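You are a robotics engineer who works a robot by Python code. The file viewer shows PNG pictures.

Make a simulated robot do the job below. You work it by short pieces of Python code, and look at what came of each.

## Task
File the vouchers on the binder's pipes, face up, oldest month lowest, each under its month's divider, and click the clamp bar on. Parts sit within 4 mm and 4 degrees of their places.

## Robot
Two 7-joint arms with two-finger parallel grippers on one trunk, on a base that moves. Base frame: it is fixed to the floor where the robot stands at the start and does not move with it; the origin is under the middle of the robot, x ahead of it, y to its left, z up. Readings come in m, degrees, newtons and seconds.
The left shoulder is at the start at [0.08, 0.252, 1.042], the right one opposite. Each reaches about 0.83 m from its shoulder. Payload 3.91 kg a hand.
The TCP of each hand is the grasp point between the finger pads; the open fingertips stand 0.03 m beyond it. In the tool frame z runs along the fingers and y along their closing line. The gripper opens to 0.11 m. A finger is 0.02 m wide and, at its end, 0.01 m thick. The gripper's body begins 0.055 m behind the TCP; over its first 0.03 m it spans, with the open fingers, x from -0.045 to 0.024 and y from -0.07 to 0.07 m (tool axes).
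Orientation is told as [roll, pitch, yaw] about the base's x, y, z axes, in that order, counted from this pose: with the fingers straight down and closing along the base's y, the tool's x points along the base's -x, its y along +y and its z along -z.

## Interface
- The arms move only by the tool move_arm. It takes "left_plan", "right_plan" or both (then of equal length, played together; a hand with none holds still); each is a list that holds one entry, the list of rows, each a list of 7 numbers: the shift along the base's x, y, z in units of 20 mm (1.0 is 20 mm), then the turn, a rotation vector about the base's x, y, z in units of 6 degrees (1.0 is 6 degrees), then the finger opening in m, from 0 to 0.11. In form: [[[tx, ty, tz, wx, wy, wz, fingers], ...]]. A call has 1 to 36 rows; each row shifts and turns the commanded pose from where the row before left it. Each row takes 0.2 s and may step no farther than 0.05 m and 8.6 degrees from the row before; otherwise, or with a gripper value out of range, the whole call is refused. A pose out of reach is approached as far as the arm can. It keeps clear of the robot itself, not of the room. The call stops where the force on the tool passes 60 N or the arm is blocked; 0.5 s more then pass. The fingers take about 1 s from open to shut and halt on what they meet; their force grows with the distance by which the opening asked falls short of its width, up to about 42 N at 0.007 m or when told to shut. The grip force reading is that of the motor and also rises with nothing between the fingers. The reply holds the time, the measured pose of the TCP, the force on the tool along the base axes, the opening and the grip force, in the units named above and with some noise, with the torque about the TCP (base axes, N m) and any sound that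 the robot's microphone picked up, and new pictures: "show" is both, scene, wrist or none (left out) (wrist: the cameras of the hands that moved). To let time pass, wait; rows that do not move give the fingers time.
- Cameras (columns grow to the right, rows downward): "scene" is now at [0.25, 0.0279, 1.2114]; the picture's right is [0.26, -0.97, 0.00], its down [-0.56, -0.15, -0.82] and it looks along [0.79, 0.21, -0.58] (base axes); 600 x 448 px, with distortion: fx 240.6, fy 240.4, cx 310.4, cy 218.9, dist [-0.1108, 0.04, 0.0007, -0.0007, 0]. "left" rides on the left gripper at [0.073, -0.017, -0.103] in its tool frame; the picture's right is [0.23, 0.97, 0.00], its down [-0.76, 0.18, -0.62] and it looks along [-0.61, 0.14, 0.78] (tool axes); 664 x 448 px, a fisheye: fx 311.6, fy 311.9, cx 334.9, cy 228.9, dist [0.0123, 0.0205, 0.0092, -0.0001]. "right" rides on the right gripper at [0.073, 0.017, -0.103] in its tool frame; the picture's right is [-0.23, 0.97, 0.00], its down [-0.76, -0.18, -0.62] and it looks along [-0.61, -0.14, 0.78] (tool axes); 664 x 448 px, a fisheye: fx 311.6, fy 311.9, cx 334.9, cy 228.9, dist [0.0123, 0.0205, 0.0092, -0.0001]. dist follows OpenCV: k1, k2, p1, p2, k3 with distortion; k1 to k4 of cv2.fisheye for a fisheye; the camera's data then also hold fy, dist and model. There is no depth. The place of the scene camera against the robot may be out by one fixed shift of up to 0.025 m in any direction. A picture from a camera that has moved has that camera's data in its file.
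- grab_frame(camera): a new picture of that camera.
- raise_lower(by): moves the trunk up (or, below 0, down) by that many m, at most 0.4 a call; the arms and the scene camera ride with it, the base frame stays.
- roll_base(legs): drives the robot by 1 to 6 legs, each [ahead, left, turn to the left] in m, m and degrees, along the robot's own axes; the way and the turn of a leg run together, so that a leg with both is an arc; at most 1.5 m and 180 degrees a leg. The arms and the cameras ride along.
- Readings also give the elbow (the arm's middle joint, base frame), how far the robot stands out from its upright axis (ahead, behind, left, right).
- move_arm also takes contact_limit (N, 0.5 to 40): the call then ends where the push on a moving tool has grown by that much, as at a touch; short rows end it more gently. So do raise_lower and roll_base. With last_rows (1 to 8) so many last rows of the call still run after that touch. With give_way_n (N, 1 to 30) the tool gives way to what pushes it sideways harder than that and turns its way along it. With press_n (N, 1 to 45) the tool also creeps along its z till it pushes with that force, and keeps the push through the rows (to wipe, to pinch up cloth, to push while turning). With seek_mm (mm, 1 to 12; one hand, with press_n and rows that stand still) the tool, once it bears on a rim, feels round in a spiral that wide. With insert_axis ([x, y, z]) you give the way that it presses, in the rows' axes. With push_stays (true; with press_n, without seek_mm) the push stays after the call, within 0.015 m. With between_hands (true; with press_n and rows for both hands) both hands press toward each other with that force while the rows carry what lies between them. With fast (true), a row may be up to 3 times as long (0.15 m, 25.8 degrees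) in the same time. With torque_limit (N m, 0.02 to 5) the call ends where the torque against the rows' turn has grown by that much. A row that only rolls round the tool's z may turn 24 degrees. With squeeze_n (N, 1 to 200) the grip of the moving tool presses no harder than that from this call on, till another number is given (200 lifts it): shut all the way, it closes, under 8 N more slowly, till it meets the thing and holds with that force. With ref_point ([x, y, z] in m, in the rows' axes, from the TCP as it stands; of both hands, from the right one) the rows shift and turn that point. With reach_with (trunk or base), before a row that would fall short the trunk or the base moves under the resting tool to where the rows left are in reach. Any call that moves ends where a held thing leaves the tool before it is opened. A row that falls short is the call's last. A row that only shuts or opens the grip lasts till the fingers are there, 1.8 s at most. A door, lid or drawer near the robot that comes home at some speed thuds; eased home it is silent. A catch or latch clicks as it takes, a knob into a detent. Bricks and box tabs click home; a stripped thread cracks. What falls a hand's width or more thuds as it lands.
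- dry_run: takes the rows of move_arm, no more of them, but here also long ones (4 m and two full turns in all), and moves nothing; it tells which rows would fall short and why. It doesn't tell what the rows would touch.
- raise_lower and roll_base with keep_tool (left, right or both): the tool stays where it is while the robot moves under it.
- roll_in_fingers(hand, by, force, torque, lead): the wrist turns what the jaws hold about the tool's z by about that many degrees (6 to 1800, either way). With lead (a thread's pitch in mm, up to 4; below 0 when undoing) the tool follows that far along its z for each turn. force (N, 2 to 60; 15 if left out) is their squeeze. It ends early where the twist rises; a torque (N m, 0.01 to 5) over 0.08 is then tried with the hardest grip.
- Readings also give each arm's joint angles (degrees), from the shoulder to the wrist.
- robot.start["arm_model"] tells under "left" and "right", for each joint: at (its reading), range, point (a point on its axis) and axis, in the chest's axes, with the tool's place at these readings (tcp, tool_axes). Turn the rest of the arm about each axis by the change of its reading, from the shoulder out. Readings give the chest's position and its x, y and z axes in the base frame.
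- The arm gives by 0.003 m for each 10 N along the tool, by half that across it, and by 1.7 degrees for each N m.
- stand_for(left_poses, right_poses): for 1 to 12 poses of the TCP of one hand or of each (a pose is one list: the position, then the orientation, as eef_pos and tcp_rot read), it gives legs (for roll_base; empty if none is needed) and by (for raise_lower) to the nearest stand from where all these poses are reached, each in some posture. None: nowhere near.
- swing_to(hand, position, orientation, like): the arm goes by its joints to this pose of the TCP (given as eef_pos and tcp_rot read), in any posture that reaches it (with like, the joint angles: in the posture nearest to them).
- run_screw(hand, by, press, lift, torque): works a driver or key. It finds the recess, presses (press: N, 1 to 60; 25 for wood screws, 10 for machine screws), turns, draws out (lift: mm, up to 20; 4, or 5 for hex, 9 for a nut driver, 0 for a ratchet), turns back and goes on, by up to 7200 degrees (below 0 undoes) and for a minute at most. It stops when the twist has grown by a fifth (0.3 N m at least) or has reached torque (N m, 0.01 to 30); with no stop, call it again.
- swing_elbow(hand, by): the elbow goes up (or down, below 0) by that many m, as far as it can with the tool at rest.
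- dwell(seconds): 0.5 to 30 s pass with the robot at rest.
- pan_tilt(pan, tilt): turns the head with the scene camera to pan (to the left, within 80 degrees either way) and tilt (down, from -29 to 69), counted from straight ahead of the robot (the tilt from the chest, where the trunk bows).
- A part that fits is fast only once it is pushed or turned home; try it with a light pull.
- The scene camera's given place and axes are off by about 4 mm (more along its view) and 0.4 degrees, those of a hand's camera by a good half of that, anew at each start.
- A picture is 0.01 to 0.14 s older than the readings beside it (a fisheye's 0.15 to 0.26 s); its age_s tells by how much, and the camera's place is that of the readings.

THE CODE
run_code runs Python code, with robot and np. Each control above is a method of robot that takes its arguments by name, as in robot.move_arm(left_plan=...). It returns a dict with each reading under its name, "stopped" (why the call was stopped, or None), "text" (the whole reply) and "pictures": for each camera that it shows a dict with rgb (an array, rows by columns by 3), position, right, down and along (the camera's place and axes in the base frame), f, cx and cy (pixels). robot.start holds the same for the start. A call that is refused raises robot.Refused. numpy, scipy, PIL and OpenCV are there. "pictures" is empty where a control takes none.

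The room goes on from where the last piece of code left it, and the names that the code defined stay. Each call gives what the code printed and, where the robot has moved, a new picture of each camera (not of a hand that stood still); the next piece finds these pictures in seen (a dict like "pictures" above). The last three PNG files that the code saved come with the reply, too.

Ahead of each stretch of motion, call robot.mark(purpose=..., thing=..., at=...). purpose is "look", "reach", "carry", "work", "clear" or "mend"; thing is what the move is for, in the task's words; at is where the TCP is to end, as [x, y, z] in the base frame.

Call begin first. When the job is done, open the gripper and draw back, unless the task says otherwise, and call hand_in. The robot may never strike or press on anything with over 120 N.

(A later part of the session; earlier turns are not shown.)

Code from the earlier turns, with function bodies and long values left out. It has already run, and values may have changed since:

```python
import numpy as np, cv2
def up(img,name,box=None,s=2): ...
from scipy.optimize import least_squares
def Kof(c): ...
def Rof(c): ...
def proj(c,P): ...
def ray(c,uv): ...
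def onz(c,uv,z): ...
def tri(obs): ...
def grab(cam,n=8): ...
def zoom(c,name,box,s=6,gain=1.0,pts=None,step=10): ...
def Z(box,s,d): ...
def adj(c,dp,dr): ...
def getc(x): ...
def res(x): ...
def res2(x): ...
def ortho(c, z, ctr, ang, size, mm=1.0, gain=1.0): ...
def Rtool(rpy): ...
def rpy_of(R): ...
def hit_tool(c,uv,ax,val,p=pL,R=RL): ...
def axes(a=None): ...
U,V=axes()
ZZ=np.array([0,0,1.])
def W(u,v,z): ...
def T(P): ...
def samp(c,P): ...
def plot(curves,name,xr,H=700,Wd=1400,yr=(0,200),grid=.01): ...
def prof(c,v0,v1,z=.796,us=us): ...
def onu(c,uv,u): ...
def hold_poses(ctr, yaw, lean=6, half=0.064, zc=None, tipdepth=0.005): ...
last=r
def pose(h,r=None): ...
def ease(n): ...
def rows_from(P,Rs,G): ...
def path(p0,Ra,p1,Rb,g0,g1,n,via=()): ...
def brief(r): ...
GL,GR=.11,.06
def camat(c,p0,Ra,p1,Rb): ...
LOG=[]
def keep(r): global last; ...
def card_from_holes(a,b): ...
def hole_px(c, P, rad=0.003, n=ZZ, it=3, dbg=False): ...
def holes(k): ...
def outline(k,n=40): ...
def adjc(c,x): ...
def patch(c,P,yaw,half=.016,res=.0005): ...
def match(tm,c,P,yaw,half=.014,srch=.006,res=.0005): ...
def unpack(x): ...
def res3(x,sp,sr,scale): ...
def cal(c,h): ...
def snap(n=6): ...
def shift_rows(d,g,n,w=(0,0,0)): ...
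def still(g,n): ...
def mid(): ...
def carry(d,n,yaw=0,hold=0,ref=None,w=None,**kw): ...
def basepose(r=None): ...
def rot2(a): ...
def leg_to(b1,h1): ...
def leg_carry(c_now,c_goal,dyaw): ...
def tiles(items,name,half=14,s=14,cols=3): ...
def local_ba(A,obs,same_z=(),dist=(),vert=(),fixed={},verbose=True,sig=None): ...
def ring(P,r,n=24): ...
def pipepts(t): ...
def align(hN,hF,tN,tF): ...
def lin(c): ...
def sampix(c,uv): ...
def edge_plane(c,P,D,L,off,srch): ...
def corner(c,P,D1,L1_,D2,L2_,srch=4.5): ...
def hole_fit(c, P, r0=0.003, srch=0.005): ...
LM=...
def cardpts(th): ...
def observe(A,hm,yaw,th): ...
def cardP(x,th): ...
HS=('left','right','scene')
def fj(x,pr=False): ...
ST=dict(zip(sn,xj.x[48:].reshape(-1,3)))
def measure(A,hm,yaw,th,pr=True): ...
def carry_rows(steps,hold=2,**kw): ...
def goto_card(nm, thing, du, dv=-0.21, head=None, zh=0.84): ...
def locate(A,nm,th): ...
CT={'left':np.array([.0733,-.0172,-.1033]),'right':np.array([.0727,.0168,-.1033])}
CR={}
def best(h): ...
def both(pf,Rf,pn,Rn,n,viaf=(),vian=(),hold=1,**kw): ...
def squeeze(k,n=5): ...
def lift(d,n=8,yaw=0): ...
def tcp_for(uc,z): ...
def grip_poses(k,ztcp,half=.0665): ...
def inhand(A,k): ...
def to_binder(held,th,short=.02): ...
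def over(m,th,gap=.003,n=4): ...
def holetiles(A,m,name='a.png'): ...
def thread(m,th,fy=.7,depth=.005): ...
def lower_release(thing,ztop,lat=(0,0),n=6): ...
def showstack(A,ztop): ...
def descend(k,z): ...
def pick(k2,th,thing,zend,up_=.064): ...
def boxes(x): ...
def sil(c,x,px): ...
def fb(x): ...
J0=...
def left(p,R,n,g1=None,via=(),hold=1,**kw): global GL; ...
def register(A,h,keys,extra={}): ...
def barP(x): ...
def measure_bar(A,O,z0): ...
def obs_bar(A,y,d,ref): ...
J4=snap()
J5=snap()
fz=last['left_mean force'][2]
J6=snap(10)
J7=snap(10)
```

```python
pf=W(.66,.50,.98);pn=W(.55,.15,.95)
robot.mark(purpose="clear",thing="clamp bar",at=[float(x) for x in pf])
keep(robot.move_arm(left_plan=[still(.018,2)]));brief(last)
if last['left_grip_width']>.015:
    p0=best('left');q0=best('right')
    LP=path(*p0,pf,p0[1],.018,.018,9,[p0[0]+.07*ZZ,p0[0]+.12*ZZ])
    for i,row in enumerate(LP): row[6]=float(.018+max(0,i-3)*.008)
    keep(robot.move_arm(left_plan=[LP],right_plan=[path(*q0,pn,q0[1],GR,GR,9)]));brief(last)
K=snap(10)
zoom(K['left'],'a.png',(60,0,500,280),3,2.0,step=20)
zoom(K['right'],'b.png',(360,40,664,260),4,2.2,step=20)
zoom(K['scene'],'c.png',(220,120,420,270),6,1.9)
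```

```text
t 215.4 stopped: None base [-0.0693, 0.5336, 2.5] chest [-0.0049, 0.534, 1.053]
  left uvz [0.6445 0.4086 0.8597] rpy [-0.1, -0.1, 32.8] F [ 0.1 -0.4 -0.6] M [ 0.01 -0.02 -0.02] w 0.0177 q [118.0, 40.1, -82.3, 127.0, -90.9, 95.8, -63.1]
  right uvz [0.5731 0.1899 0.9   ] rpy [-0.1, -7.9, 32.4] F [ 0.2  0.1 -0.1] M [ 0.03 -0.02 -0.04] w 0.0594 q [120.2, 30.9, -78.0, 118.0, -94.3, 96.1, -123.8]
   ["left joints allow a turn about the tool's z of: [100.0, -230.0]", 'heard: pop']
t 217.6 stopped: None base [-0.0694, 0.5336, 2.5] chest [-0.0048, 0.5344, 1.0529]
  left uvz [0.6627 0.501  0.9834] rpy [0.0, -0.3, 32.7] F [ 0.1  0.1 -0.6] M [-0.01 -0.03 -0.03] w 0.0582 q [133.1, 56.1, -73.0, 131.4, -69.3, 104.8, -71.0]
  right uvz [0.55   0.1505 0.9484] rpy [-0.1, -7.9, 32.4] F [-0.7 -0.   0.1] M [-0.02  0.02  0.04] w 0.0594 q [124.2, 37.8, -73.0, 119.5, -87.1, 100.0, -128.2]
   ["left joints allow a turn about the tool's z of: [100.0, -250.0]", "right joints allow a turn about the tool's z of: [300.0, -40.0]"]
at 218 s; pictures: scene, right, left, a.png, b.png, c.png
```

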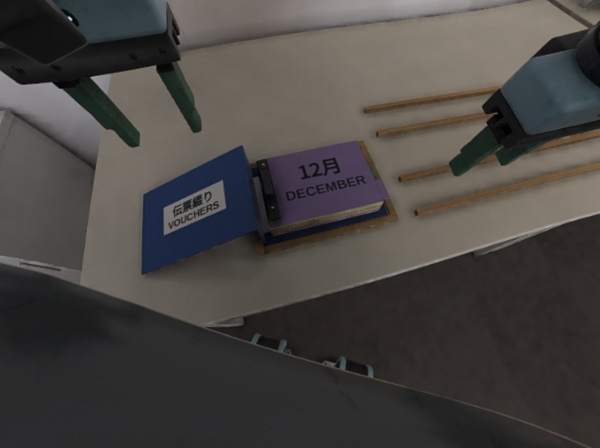

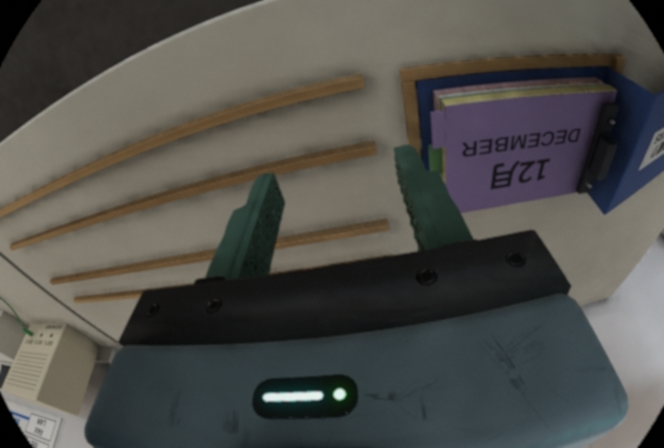

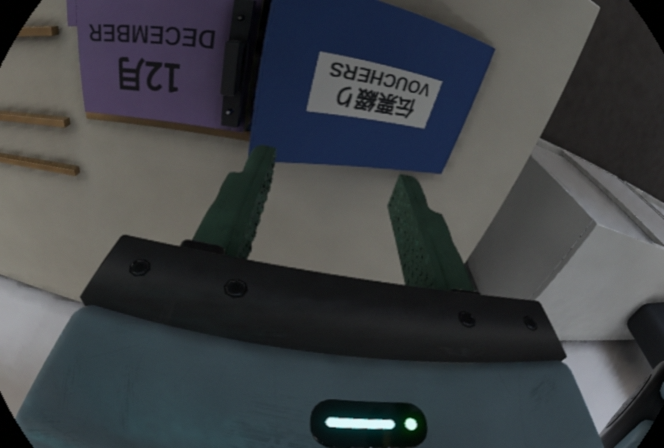

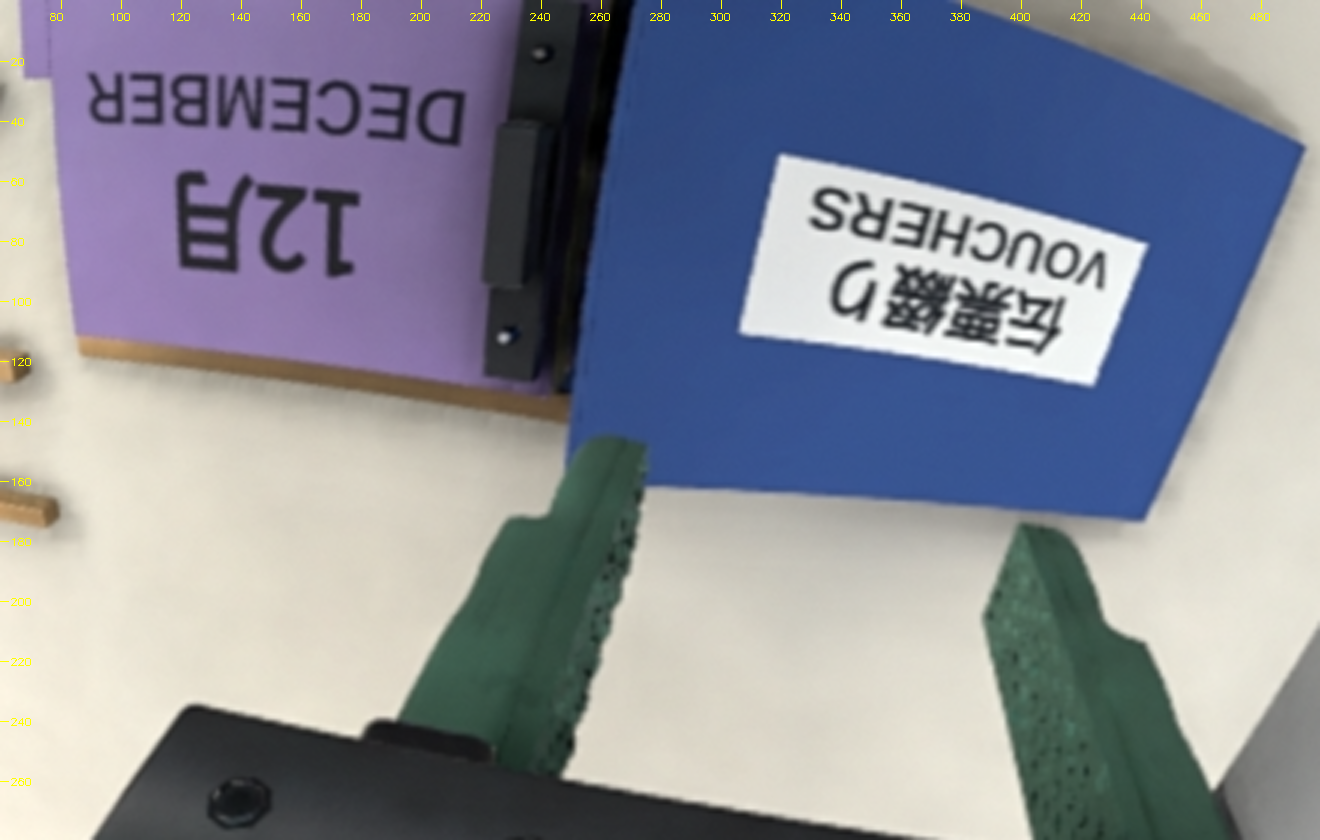

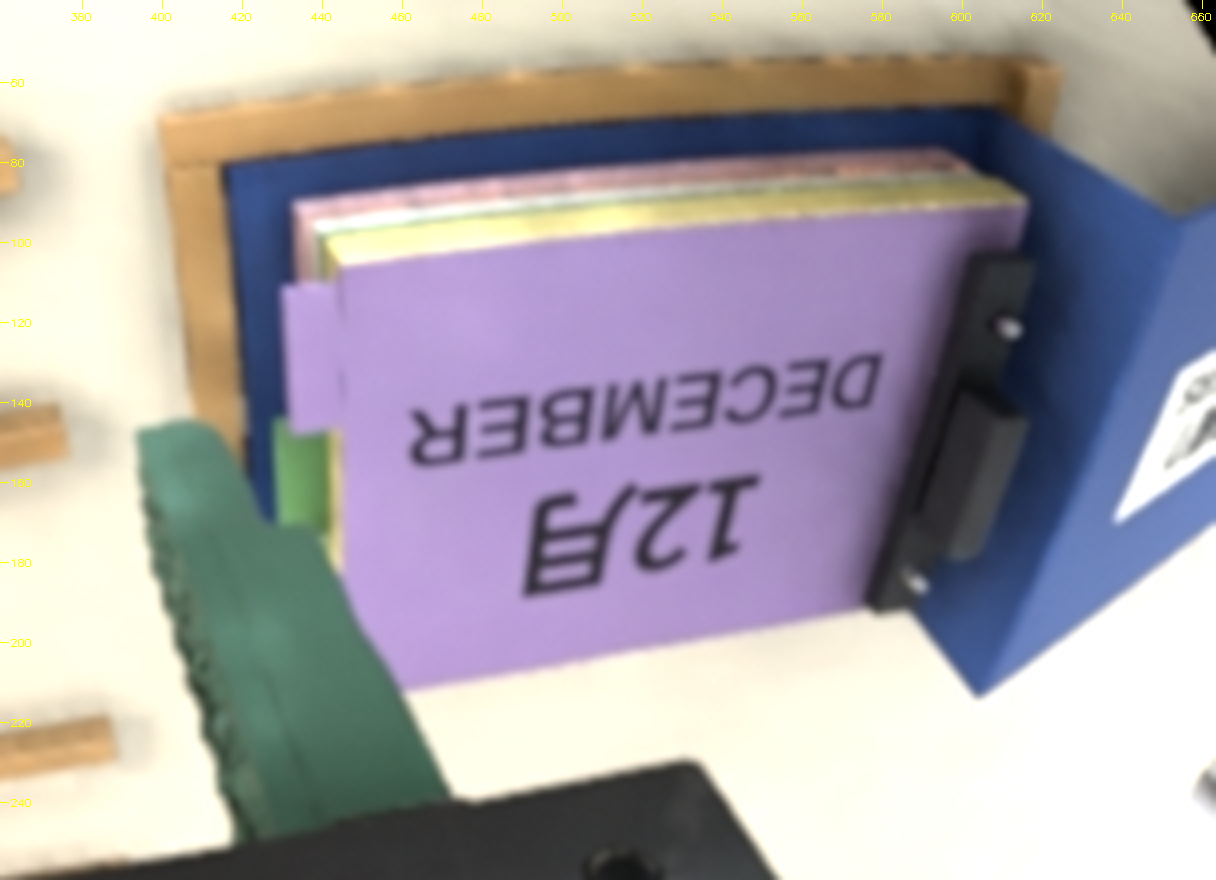

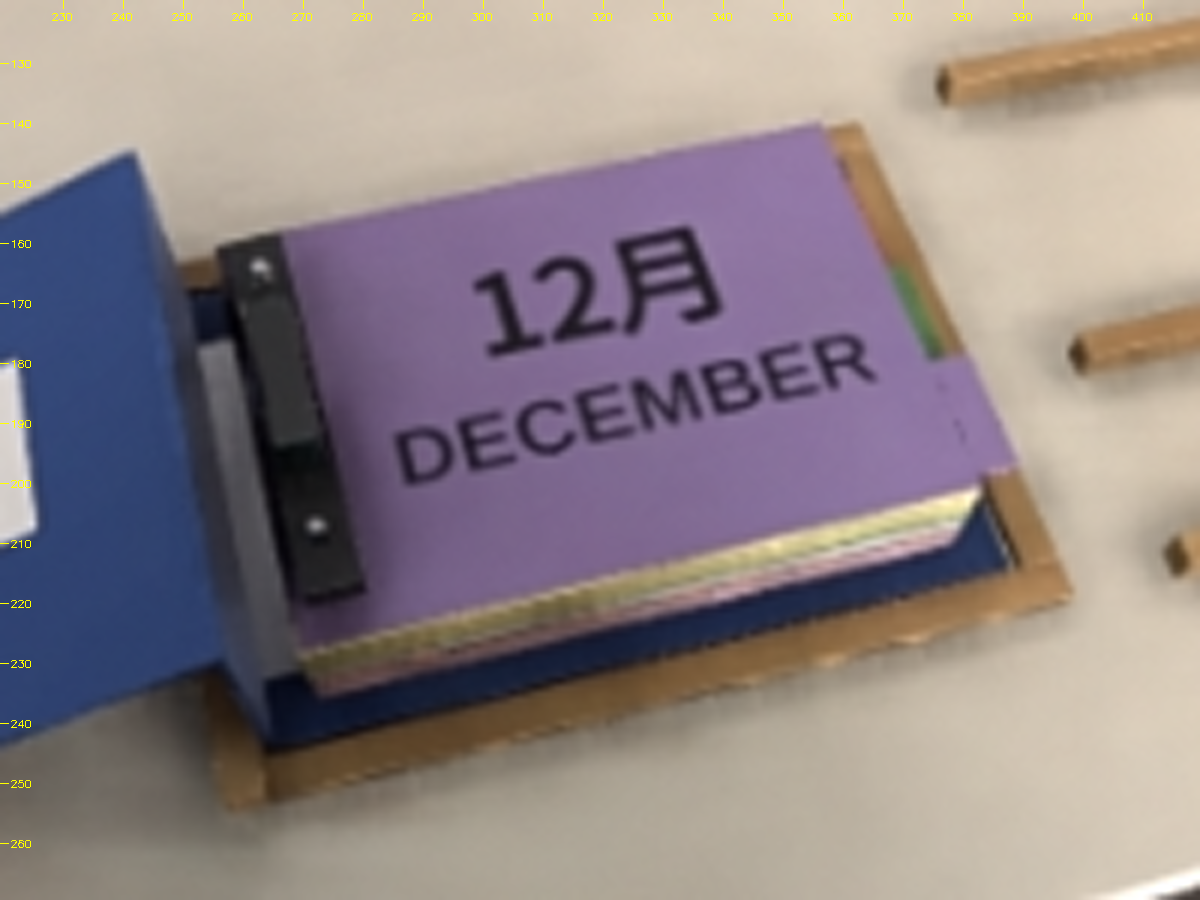

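```python
def binder_shift(A):
    lin(A['scene']);c=cal(A['scene'],'scene');out={}
    for k_ in ('labA','labB','labC','labD'):
        q=corner(c,*LM[k_])
        if q is not None: out[k_]=(T(onz(c,q,ST[k_][2])[0]-ST[k_])[:2]*1000).round(1).tolist()
    q=corner(c,W(.5525,.2055,.7845),U,.03,V,.05);out['frame']=None if q is None else (T(onz(c,q,.7845)[0])[:2]*1000).round(1).tolist()
    return out
for nm,A in dict(J0=J0,J4=J4,J6=J6,J7=J7,K=K).items(): print(nm,binder_shift(A))
kl=Z((60,0),3,dict(FR=(483,375),FL=(535,381),tN=(540,53),tF=(507,337),fNR=(499,121),fNL=(538,123),fFR=(483,283),fFL=(523,287),labA=(779,153),labB=(738,333),pFR=(76,334)))
ks=Z((220,120),6,dict(tN=(317,525),tF=(260,265),FL=(217,247),FR=(280,233),fNL=(275,448),fNR=(318,437),labA=(39,529),labB=(18,357),pFR=(820,121),pNL=(297,651),pNR=(984,481)))
kr=Z((360,40),4,dict(tN=(1012,328),tF=(919,582),FR=(878,614),FL=(908,610),fNL=(1027,419),labB=(1113,523),pFR=(408,690),pNL=(1028,202),pNR=(342,267)))
CK,PK=local_ba(K,dict(left=kl,right=kr,scene=ks),same_z=[('tN','tF'),('FR','FL'),('fNR','fNL'),('fFR','fNR'),('fFL','fNL')],dist=[('tN','tF',.08)])
```

```text
J0 {'labA': [0.6, 0.7], 'labB': [0.4, 0.7], 'labC': [0.5, 0.4], 'labD': [0.8, 0.4], 'frame': None}
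J4 {'labA': [0.9, 0.8], 'labB': [0.8, 0.9], 'labC': [1.0, 0.4], 'labD': [1.3, 0.5], 'frame': None}
J6 {'labA': [1.0, 0.8], 'labB': [0.9, 0.8], 'labC': [1.0, 0.5], 'labD': [1.4, 0.6], 'frame': None}
J7 {'labA': [1.5, 0.9], 'labB': [1.3, 0.8], 'labC': [1.6, 0.6], 'labD': [1.9, 0.7], 'frame': None}
K {'labA': [1.5, 0.8], 'labB': [1.3, 0.6], 'labC': [1.7, 0.2], 'labD': [1.9, 0.5], 'frame': None}
cost 33.86280881275339 [[ 0.0005 -0.001  -0.0006  0.0009 -0.0014  0.0024]
 [ 0.0002 -0.      0.0013 -0.0023  0.0013 -0.0012]
 [-0.0009  0.0011 -0.0004 -0.0011 -0.0058 -0.0003]]
FL [0.6976 0.4193 0.8264] {'l': [-0.1, 0.3], 'r': [2.6, -1.1], 's': [1.0, -0.6]}
FR [0.6978 0.4033 0.8265] {'l': [0.2, -0.2], 'r': [-0.3, -0.1], 's': [-0.0, -0.4]}
fFL [0.6645 0.4168 0.8413] {'l': [0.0, -0.0]}
fFR [0.665  0.4055 0.8413] {'l': [0.0, -0.0]}
fNL [0.6209 0.4154 0.8413] {'l': [-0.2, 0.7], 'r': [0.4, -1.8], 's': [0.2, 0.0]}
fNR [0.6211 0.4051 0.8413] {'l': [-0.1, 0.0], 's': [-0.1, 0.2]}
labA [0.6183 0.4763 0.8342] {'l': [0.1, -0.0], 's': [0.1, -0.1]}
labB [0.6681 0.476  0.8365] {'l': [0.1, -0.2], 'r': [-0.2, 0.4], 's': [-0.1, 0.0]}
pFR [0.698  0.2532 0.8274] {'l': [0.1, -2.2], 'r': [-0.3, 2.8], 's': [-4.1, -0.0]}
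pNL [0.5785 0.4225 0.8143] {'r': [-0.0, 0.2], 's': [0.0, 0.3]}
pNR [0.5803 0.2388 0.8137] {'r': [0.0, 0.1], 's': [0.0, 0.1]}
tF [0.6831 0.4106 0.8313] {'l': [-0.3, -0.0], 'r': [0.4, -0.0], 's': [-0.1, 0.4]}
tN [0.6031 0.4106 0.8313] {'l': [0.0, 0.0], 'r': [-0.3, 0.1], 's': [-0.3, 0.0]}
at 218 s; pictures: none, as the robot has not moved
```

```python
def reg_left(A):
    o=register(A,'left',['labA','labB','labC','labD','cvF']);ks=list(o);c0=cal(A['left'],'left')
    f=lambda x:np.r_[((proj(adj(c0,x[:3],x[3:]),[ST[k_] for k_ in ks])-np.array([o[k_] for k_ in ks]))/.25).ravel(),x/np.array([.0015]*3+[.002]*3)]
    x=least_squares(f,np.zeros(6),x_scale=.001).x;c=adj(c0,x[:3],x[3:]);R=Rof(c)@CR['left'].T
    return c['position']-R@CT['left']+R@np.array([0,0,.03]),rpy_of(R),len(ks)
ref=reg_left(J7);print(T(ref[0]),ref[1:])
GL=.058
robot.mark(purpose="mend",thing="clamp bar",at=[float(x) for x in W(.643,.408,.86)])
Rg=Rtool([0,0,32.7]);pf=W(.643,.408,.882)
left(pf,Rg,8,.018,via=[pf+.075*ZZ,pf+.04*ZZ],hold=2)
K1=snap();now=reg_left(K1);print(T(now[0]),now[1:],T(ref[0]-now[0])*1000)
zoom(K1['left'],'a.png',(260,0,520,260),4,2.4,step=20)
```

```text
[0.6423 0.4062 0.8287] (array([-0.0257,  0.2321, 32.7991]), 5)
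t 219.9 stopped: None base [-0.0693, 0.5336, 2.5] chest [-0.0043, 0.5339, 1.0528]
  left uvz [0.6401 0.407  0.8827] rpy [0.1, 0.3, 32.8] F [0.1 0.7 0. ] M [ 0.   -0.01  0.01] w 0.0174 q [122.4, 39.7, -83.1, 126.8, -86.6, 95.4, -62.4]
  right uvz [0.5503 0.1505 0.9481] rpy [-0.1, -7.9, 32.4] F [-0.1 -0.  -1.1] M [0.03 0.03 0.01] w 0.0594 q [124.0, 37.8, -73.2, 119.5, -87.4, 99.9, -128.2]
   ["left joints allow a turn about the tool's z of: [110.0, -230.0]"]
  aim [0.643 0.408 0.882] got [0.6405 0.4072 0.8826] [-0.13, 0.16, -0.31]
[0.6397 0.4058 0.8504] (array([ 0.296 ,  0.6521, 32.9053]), 2) [  2.6005   0.3779 -21.6673]
at 220 s; pictures: scene, left, a.png
```

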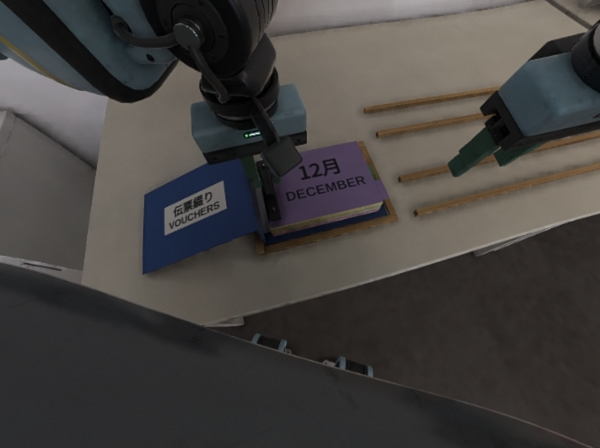

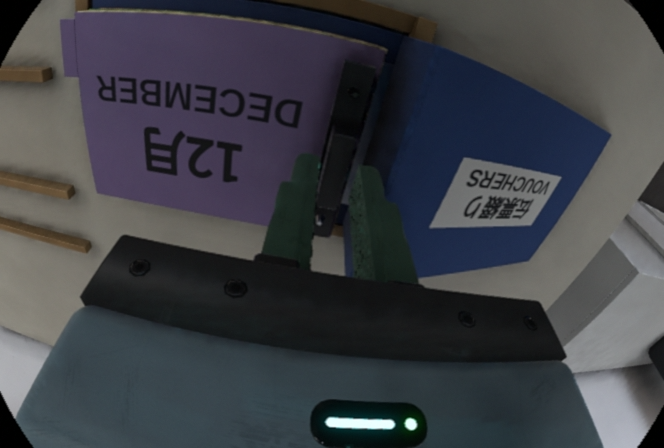

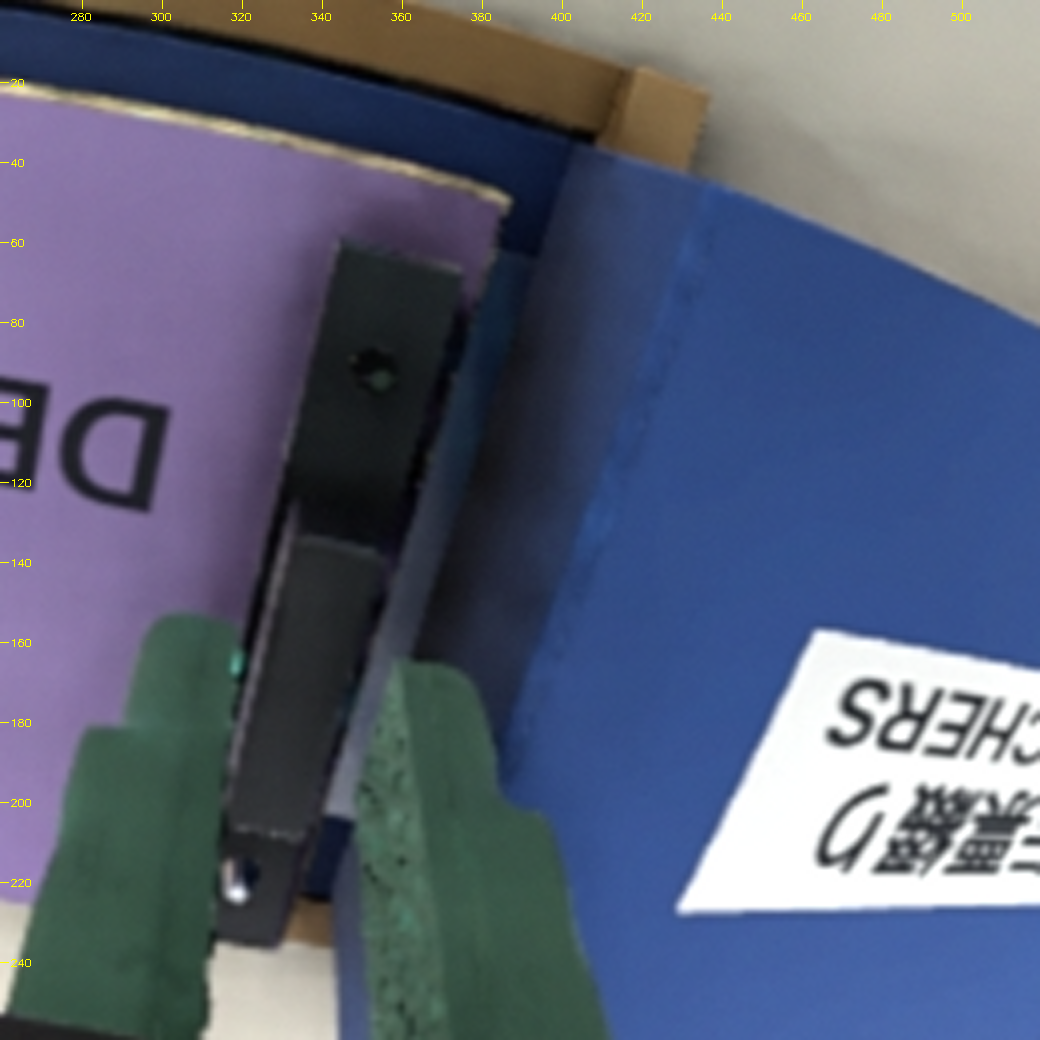

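```python
keep(robot.move_arm(left_plan=[shift_rows(W(.0022,.0003,-.0195),.018,4)+still(.018,2)]));brief(last);print(last.get('left_mean force'))
if np.linalg.norm(last['left_mean force'])<3:
    keep(robot.move_arm(left_plan=[still(0.,4)]));GL=0.;brief(last);print(last.get('left_mean force'))
    K2=snap(8)
    keep(robot.move_arm(left_plan=[shift_rows([0,0,.002],0.,2)+still(0.,4)]));brief(last);print(last.get('left_mean force'))
    K3=snap(8)
    for A in (K2,K3): r_=reg_left(A);print(T(r_[0]),r_[1:])
    tiles([(A['right'],q,2.8) for q in [(610,120),(587,185)] for A in (K1,K2,K3)],'a.png',half=20,s=10)
```

```text
t 221.2 stopped: None base [-0.0693, 0.5336, 2.5] chest [-0.0042, 0.5338, 1.0519]
  left uvz [0.6421 0.4071 0.8612] rpy [0.1, 0.3, 32.8] F [ 0.4 -0.8  0.1] M [0.   0.   0.02] w 0.0174 q [121.4, 40.0, -85.7, 127.0, -89.2, 93.3, -62.8]
  right uvz [0.5503 0.1505 0.9482] rpy [-0.1, -7.9, 32.4] F [ 0.2 -0.4 -0.6] M [ 0.    0.04 -0.01] w 0.0594 q [124.2, 37.7, -73.1, 119.5, -87.2, 100.0, -128.2]
   ["left joints allow a turn about the tool's z of: [110.0, -230.0]"]
[0.31, -0.23, 0.42]
t 222.4 stopped: None base [-0.0693, 0.5336, 2.5] chest [-0.0043, 0.5339, 1.0519]
  left uvz [0.6427 0.4071 0.8614] rpy [0.2, 0.3, 32.8] F [0.1 1.  2.1] M [0.02 0.01 0.  ] w 0.0108 q [121.4, 40.0, -85.7, 126.9, -89.1, 93.3, -62.9]
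  right uvz [0.5502 0.1506 0.9481] rpy [-0.1, -7.9, 32.4] F [-0.3  0.5  0.3] M [-0.   -0.04  0.  ] w 0.0594 q [124.2, 37.7, -73.1, 119.5, -87.2, 100.0, -128.2]
   ["left joints allow a turn about the tool's z of: [110.0, -230.0]"]
[-0.26, 0.28, 0.21]
t 223.7 stopped: None base [-0.0693, 0.5336, 2.5] chest [-0.0042, 0.5338, 1.0519]
  left uvz [0.6416 0.4081 0.8634] rpy [0.1, 0.3, 32.8] F [-0.3  0.2 -0.1] M [0.   0.04 0.  ] w 0.0108 q [121.6, 40.1, -85.5, 126.9, -88.9, 93.5, -62.9]
  right uvz [0.5503 0.1505 0.9481] rpy [-0.1, -7.9, 32.4] F [ 0.5 -0.5 -0.2] M [-0.02  0.02  0.03] w 0.0594 q [124.2, 37.7, -73.1, 119.5, -87.2, 100.0, -128.2]
   ["left joints allow a turn about the tool's z of: [100.0, -230.0]"]
[-0.21, 0.42, -0.25]
[0.6413 0.4064 0.8301] (array([ 0.3037,  0.5984, 32.8652]), 2)
[0.6409 0.4063 0.8322] (array([ 0.2973,  0.7099, 32.8183]), 2)
at 224 s; pictures: scene, left, a.png
```

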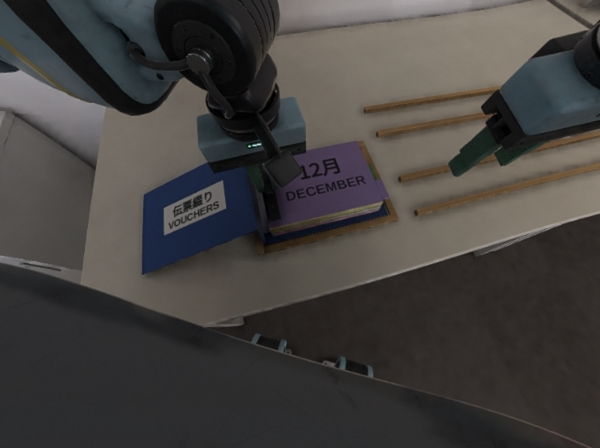

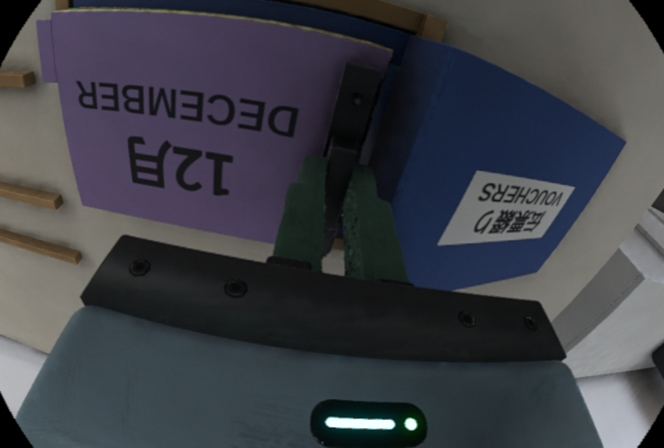

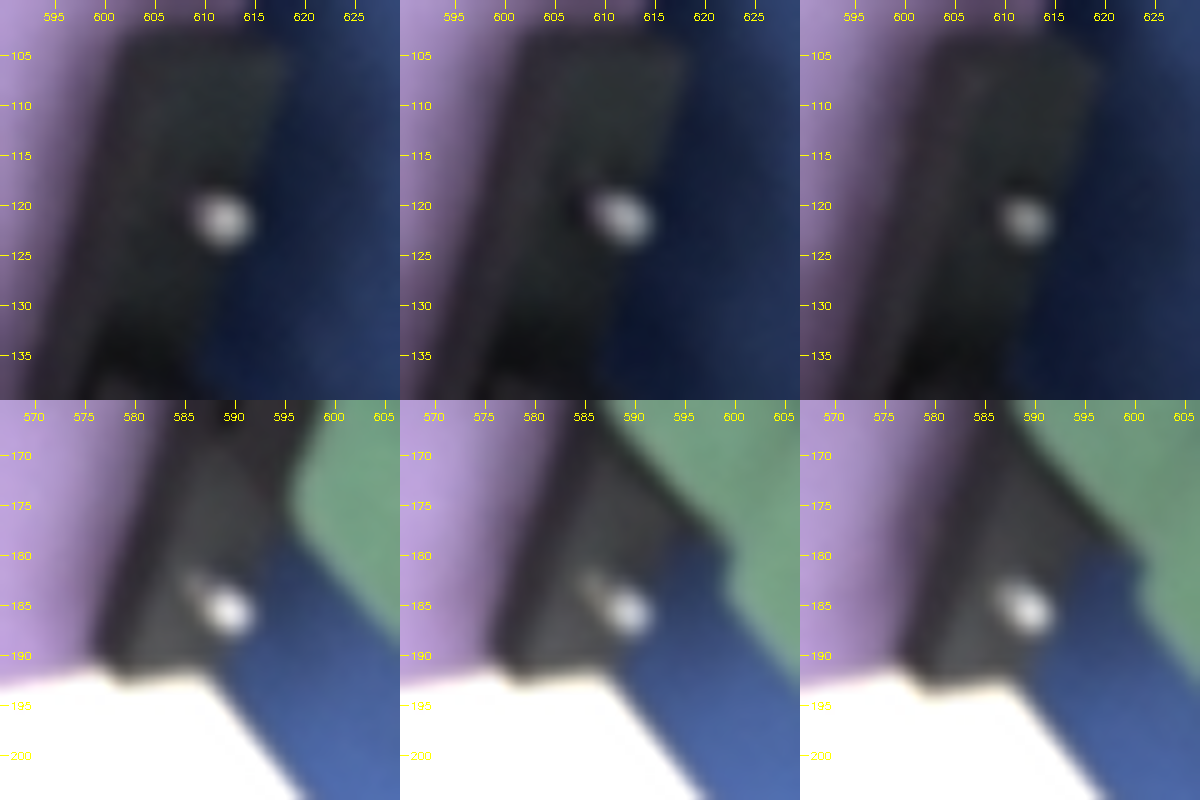

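```python
keep(robot.move_arm(left_plan=[shift_rows([0,0,.008],0.,3)+shift_rows([0,0,-.009],0.,4)]));brief(last)
keep(robot.move_arm(left_plan=[still(0.,8)],press_n=22));brief(last);print(last.get('left_mean force'))
K4=snap(8);r_=reg_left(K4);print(T(r_[0]),r_[1:])
```

```text
t 225.4 stopped: None base [-0.0694, 0.5336, 2.5] chest [-0.0045, 0.5338, 1.0519]
  left uvz [0.642  0.4082 0.8639] rpy [0.1, 0.5, 32.7] F [-1.6  0.1  0.9] M [0.   0.06 0.01] w 0.0108 q [121.3, 40.1, -85.4, 126.7, -88.9, 93.5, -63.1]
  right uvz [0.5499 0.1506 0.9482] rpy [-0.1, -7.9, 32.4] F [-0.4 -0.  -0.3] M [-0.01 -0.03  0.03] w 0.0594 q [124.2, 37.7, -73.1, 119.5, -87.2, 100.0, -128.2]
   ["left joints allow a turn about the tool's z of: [100.0, -230.0]"]
t 227.2 stopped: None base [-0.0694, 0.5336, 2.5] chest [-0.0057, 0.5322, 1.053]
  left uvz [0.6421 0.4073 0.8611] rpy [0.0, 0.3, 32.7] F [-2.9  3.3 21.5] M [ 0.11  0.14 -0.03] w 0.0108 q [120.9, 40.1, -85.5, 126.8, -89.5, 93.4, -63.1]
  right uvz [0.5505 0.1502 0.9486] rpy [-0.1, -8.0, 32.4] F [-0.2 -0.2  0.1] M [ 0.02 -0.01  0.01] w 0.0594 q [124.1, 37.7, -73.1, 119.5, -87.3, 100.0, -128.2]
   ["left joints allow a turn about the tool's z of: [100.0, -230.0]", 'heard: snap']
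[-4.1, 1.32, 18.29]
[0.6404 0.4061 0.8296] (array([ 0.0777,  0.5281, 32.8297]), 5)
at 227 s; pictures: scene, left
```

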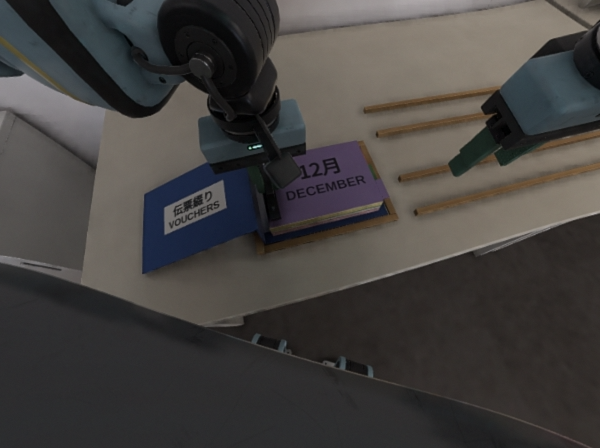

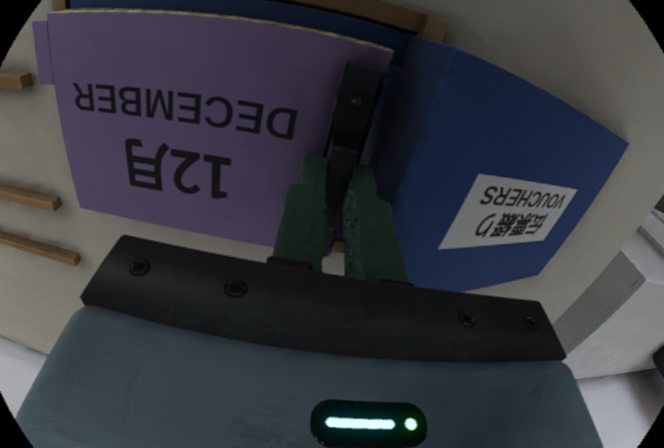

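```python
keep(robot.move_arm(left_plan=[shift_rows(W(-.0008,0,.0075),0.,4)+still(0.,4)]));brief(last);print(T(np.array(last['left_mean force'])))
```

```text
t 228.9 stopped: None base [-0.0693, 0.5336, 2.5] chest [-0.0038, 0.534, 1.0531]
  left uvz [0.6421 0.4073 0.8612] rpy [0.0, 0.3, 32.7] F [-0.1  1.3  2.1] M [-0.04 -0.01 -0.05] w 0.0108 q [120.9, 40.1, -85.3, 127.0, -89.5, 93.5, -62.9]
  right uvz [0.5499 0.1494 0.9479] rpy [-0.1, -7.9, 32.4] F [-0.5  0.8 -0.2] M [ 0.03 -0.01  0.01] w 0.0594 q [124.2, 37.7, -73.1, 119.5, -87.2, 100.0, -128.2]
   ["left joints allow a turn about the tool's z of: [110.0, -230.0]"]
[-0.1639  0.4341  2.82  ]
at 229 s; pictures: scene
```

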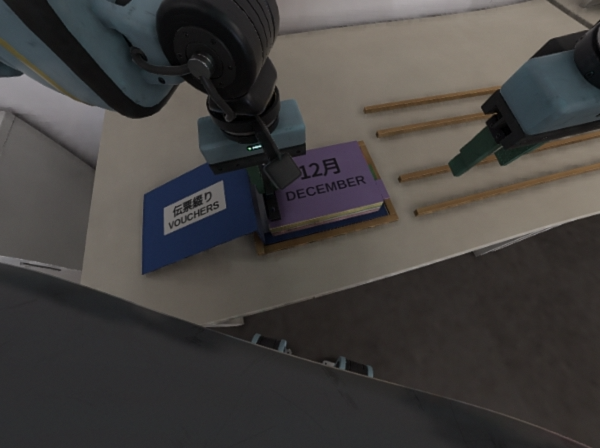

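```python
keep(robot.move_arm(left_plan=[shift_rows([0,0,.0024],0.,2)+still(0.,4)]));brief(last);F=T(np.array(last['left_mean force']));print(F)
K5=snap(8)
if 'heard' not in last['text'] and F[2]<-.9:
    robot.mark(purpose="clear",thing="clamp bar",at=[float(x) for x in W(.66,.50,.98)])
    keep(robot.move_arm(left_plan=[shift_rows([0,0,(F[2]-1.5)/1900],0.,2)+still(0.,2)+still(.016,3)]));brief(last);print(last.get('left_mean force'))
    K6=snap(8)
    tiles([(A['right'],q,2.8) for q in [(610,120),(587,185)] for A in (K2,K5,K6)],'a.png',half=20,s=10)
```

```text
t 230.2 stopped: None base [-0.0693, 0.5336, 2.5] chest [-0.0035, 0.5341, 1.053]
  left uvz [0.6421 0.4073 0.8612] rpy [0.1, 0.3, 32.7] F [ 0.4  1.  -3.5] M [-0.06  0.02 -0.03] w 0.0108 q [120.9, 40.1, -85.3, 127.0, -89.5, 93.5, -62.9]
  right uvz [0.5501 0.1493 0.9478] rpy [-0.1, -7.9, 32.4] F [-0.8 -0.5  0.1] M [0.02 0.01 0.03] w 0.0594 q [124.2, 37.7, -73.1, 119.5, -87.2, 100.0, -128.2]
   ["left joints allow a turn about the tool's z of: [100.0, -230.0]"]
[-0.1671 -0.1902 -2.83  ]
t 231.9 stopped: None base [-0.0693, 0.5336, 2.5] chest [-0.0036, 0.534, 1.053]
  left uvz [0.6409 0.4072 0.8595] rpy [0.0, 0.3, 32.7] F [ 0.3 -0.1 -0.8] M [-0.    0.01 -0.02] w 0.016 q [120.7, 40.2, -85.4, 127.1, -89.7, 93.4, -62.9]
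  right uvz [0.5499 0.1493 0.9477] rpy [-0.1, -7.9, 32.4] F [-0.8  0.2  0.7] M [-0.03 -0.01 -0.01] w 0.0594 q [124.2, 37.7, -73.1, 119.5, -87.2, 100.0, -128.2]
   ["left joints allow a turn about the tool's z of: [110.0, -230.0]"]
[-0.23, 0.23, 0.54]
at 232 s; pictures: scene, left, a.png
```

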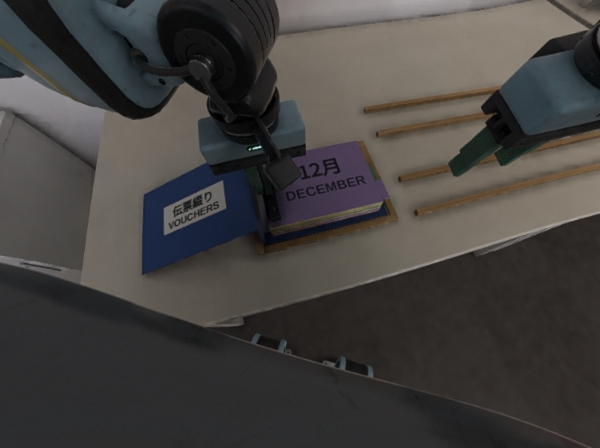

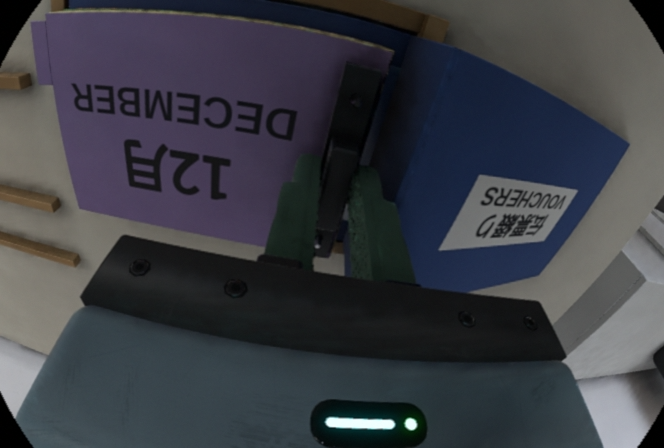

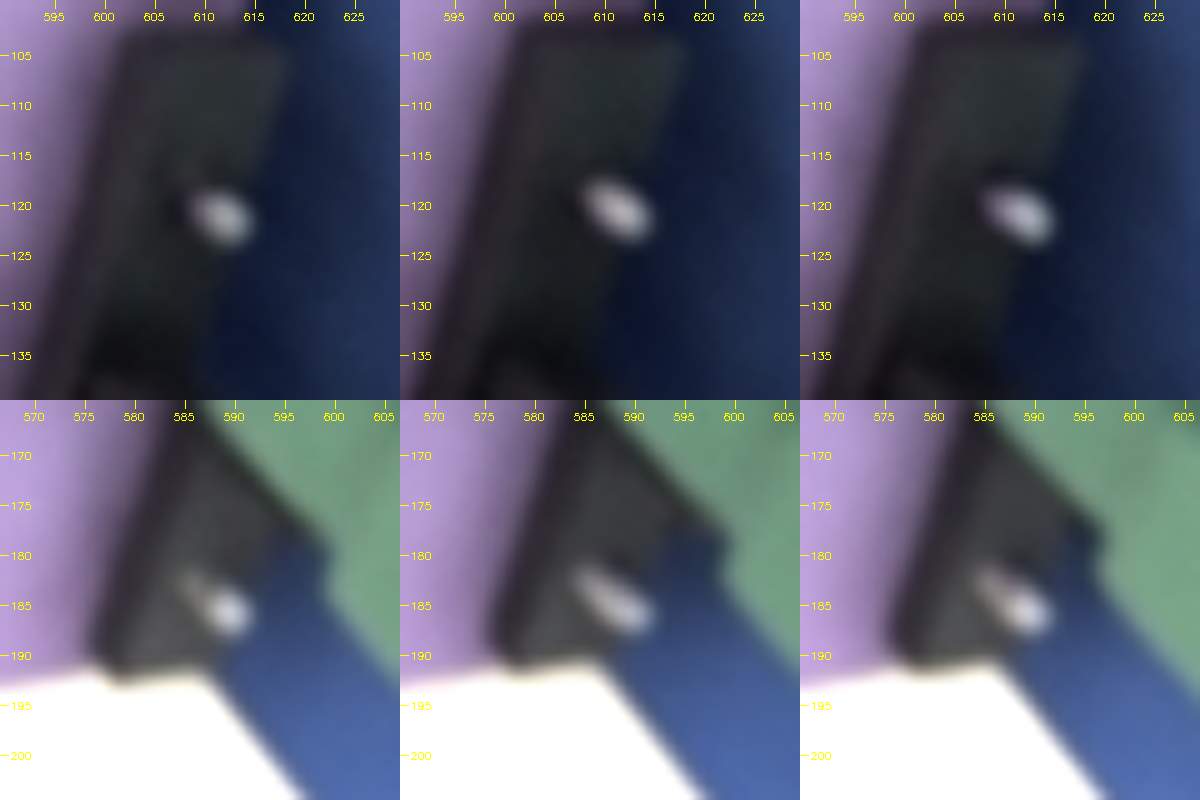

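```python
p0=best('left');pf=W(.66,.48,.98)
LP=[[0,0,.15,0,0,0,.016],[0,0,.3,0,0,0,.016],[0,0,.45,0,0,0,.016],[0,0,.6,0,0,0,.016]]
rest=path(p0[0]+.03*ZZ,p0[1],pf,p0[1],.016,.016,7,[p0[0]+.11*ZZ])
for i,row in enumerate(rest): row[6]=float(.016+max(0,i-1)*.012)
keep(robot.move_arm(left_plan=[LP+rest]));brief(last)
keep(robot.dwell(seconds=1.5));brief(last)
K7=snap(10)
tiles([(A['right'],q,2.8) for q in [(610,120),(587,185)] for A in (K1,K5,K7)],'a.png',half=20,s=10)
zoom(K7['right'],'b.png',(360,40,664,260),4,2.0,step=20)
zoom(K7['scene'],'c.png',(220,120,420,270),6,1.9)
print([(l['t'],[x for x in l['text'].split('\n') if 'heard' in x]) for l in LOG if 'heard' in l['text']])
```

```text
t 234.6 stopped: None base [-0.0693, 0.5336, 2.5] chest [-0.0035, 0.534, 1.0526]
  left uvz [0.6607 0.4816 0.9805] rpy [-0.3, 0.3, 32.6] F [0.5 0.  0.4] M [-0.02 -0.02  0.  ] w 0.0764 q [132.0, 52.7, -72.9, 129.3, -70.2, 104.4, -69.8]
  right uvz [0.5499 0.1493 0.9477] rpy [-0.1, -7.9, 32.4] F [-0.1  0.3 -0.4] M [-0.02  0.01  0.02] w 0.0594 q [124.2, 37.7, -73.0, 119.5, -87.2, 100.0, -128.1]
   ["left joints allow a turn about the tool's z of: [100.0, -250.0]"]
t 236.1 stopped: None base [-0.0693, 0.5336, 2.5] chest [-0.0036, 0.534, 1.0526]
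  left uvz [0.6604 0.4814 0.9806] rpy [-0.2, 0.3, 32.6] F [ 0.2 -0.   0.2] M [0.   0.   0.01] w 0.0764 q [132.0, 52.6, -72.9, 129.3, -70.1, 104.4, -69.7]
  right uvz [0.55   0.1494 0.9477] rpy [-0.1, -7.9, 32.4] F [-1.   0.4  0. ] M [-0.04  0.05 -0.02] w 0.0594 q [124.2, 37.7, -73.0, 119.5, -87.2, 100.0, -128.1]
[(210.1, ['heard: snap']), (215.4, ['heard: pop']), (227.2, ['heard: snap'])]
at 236 s; pictures: scene, left, a.png, b.png, c.png
```

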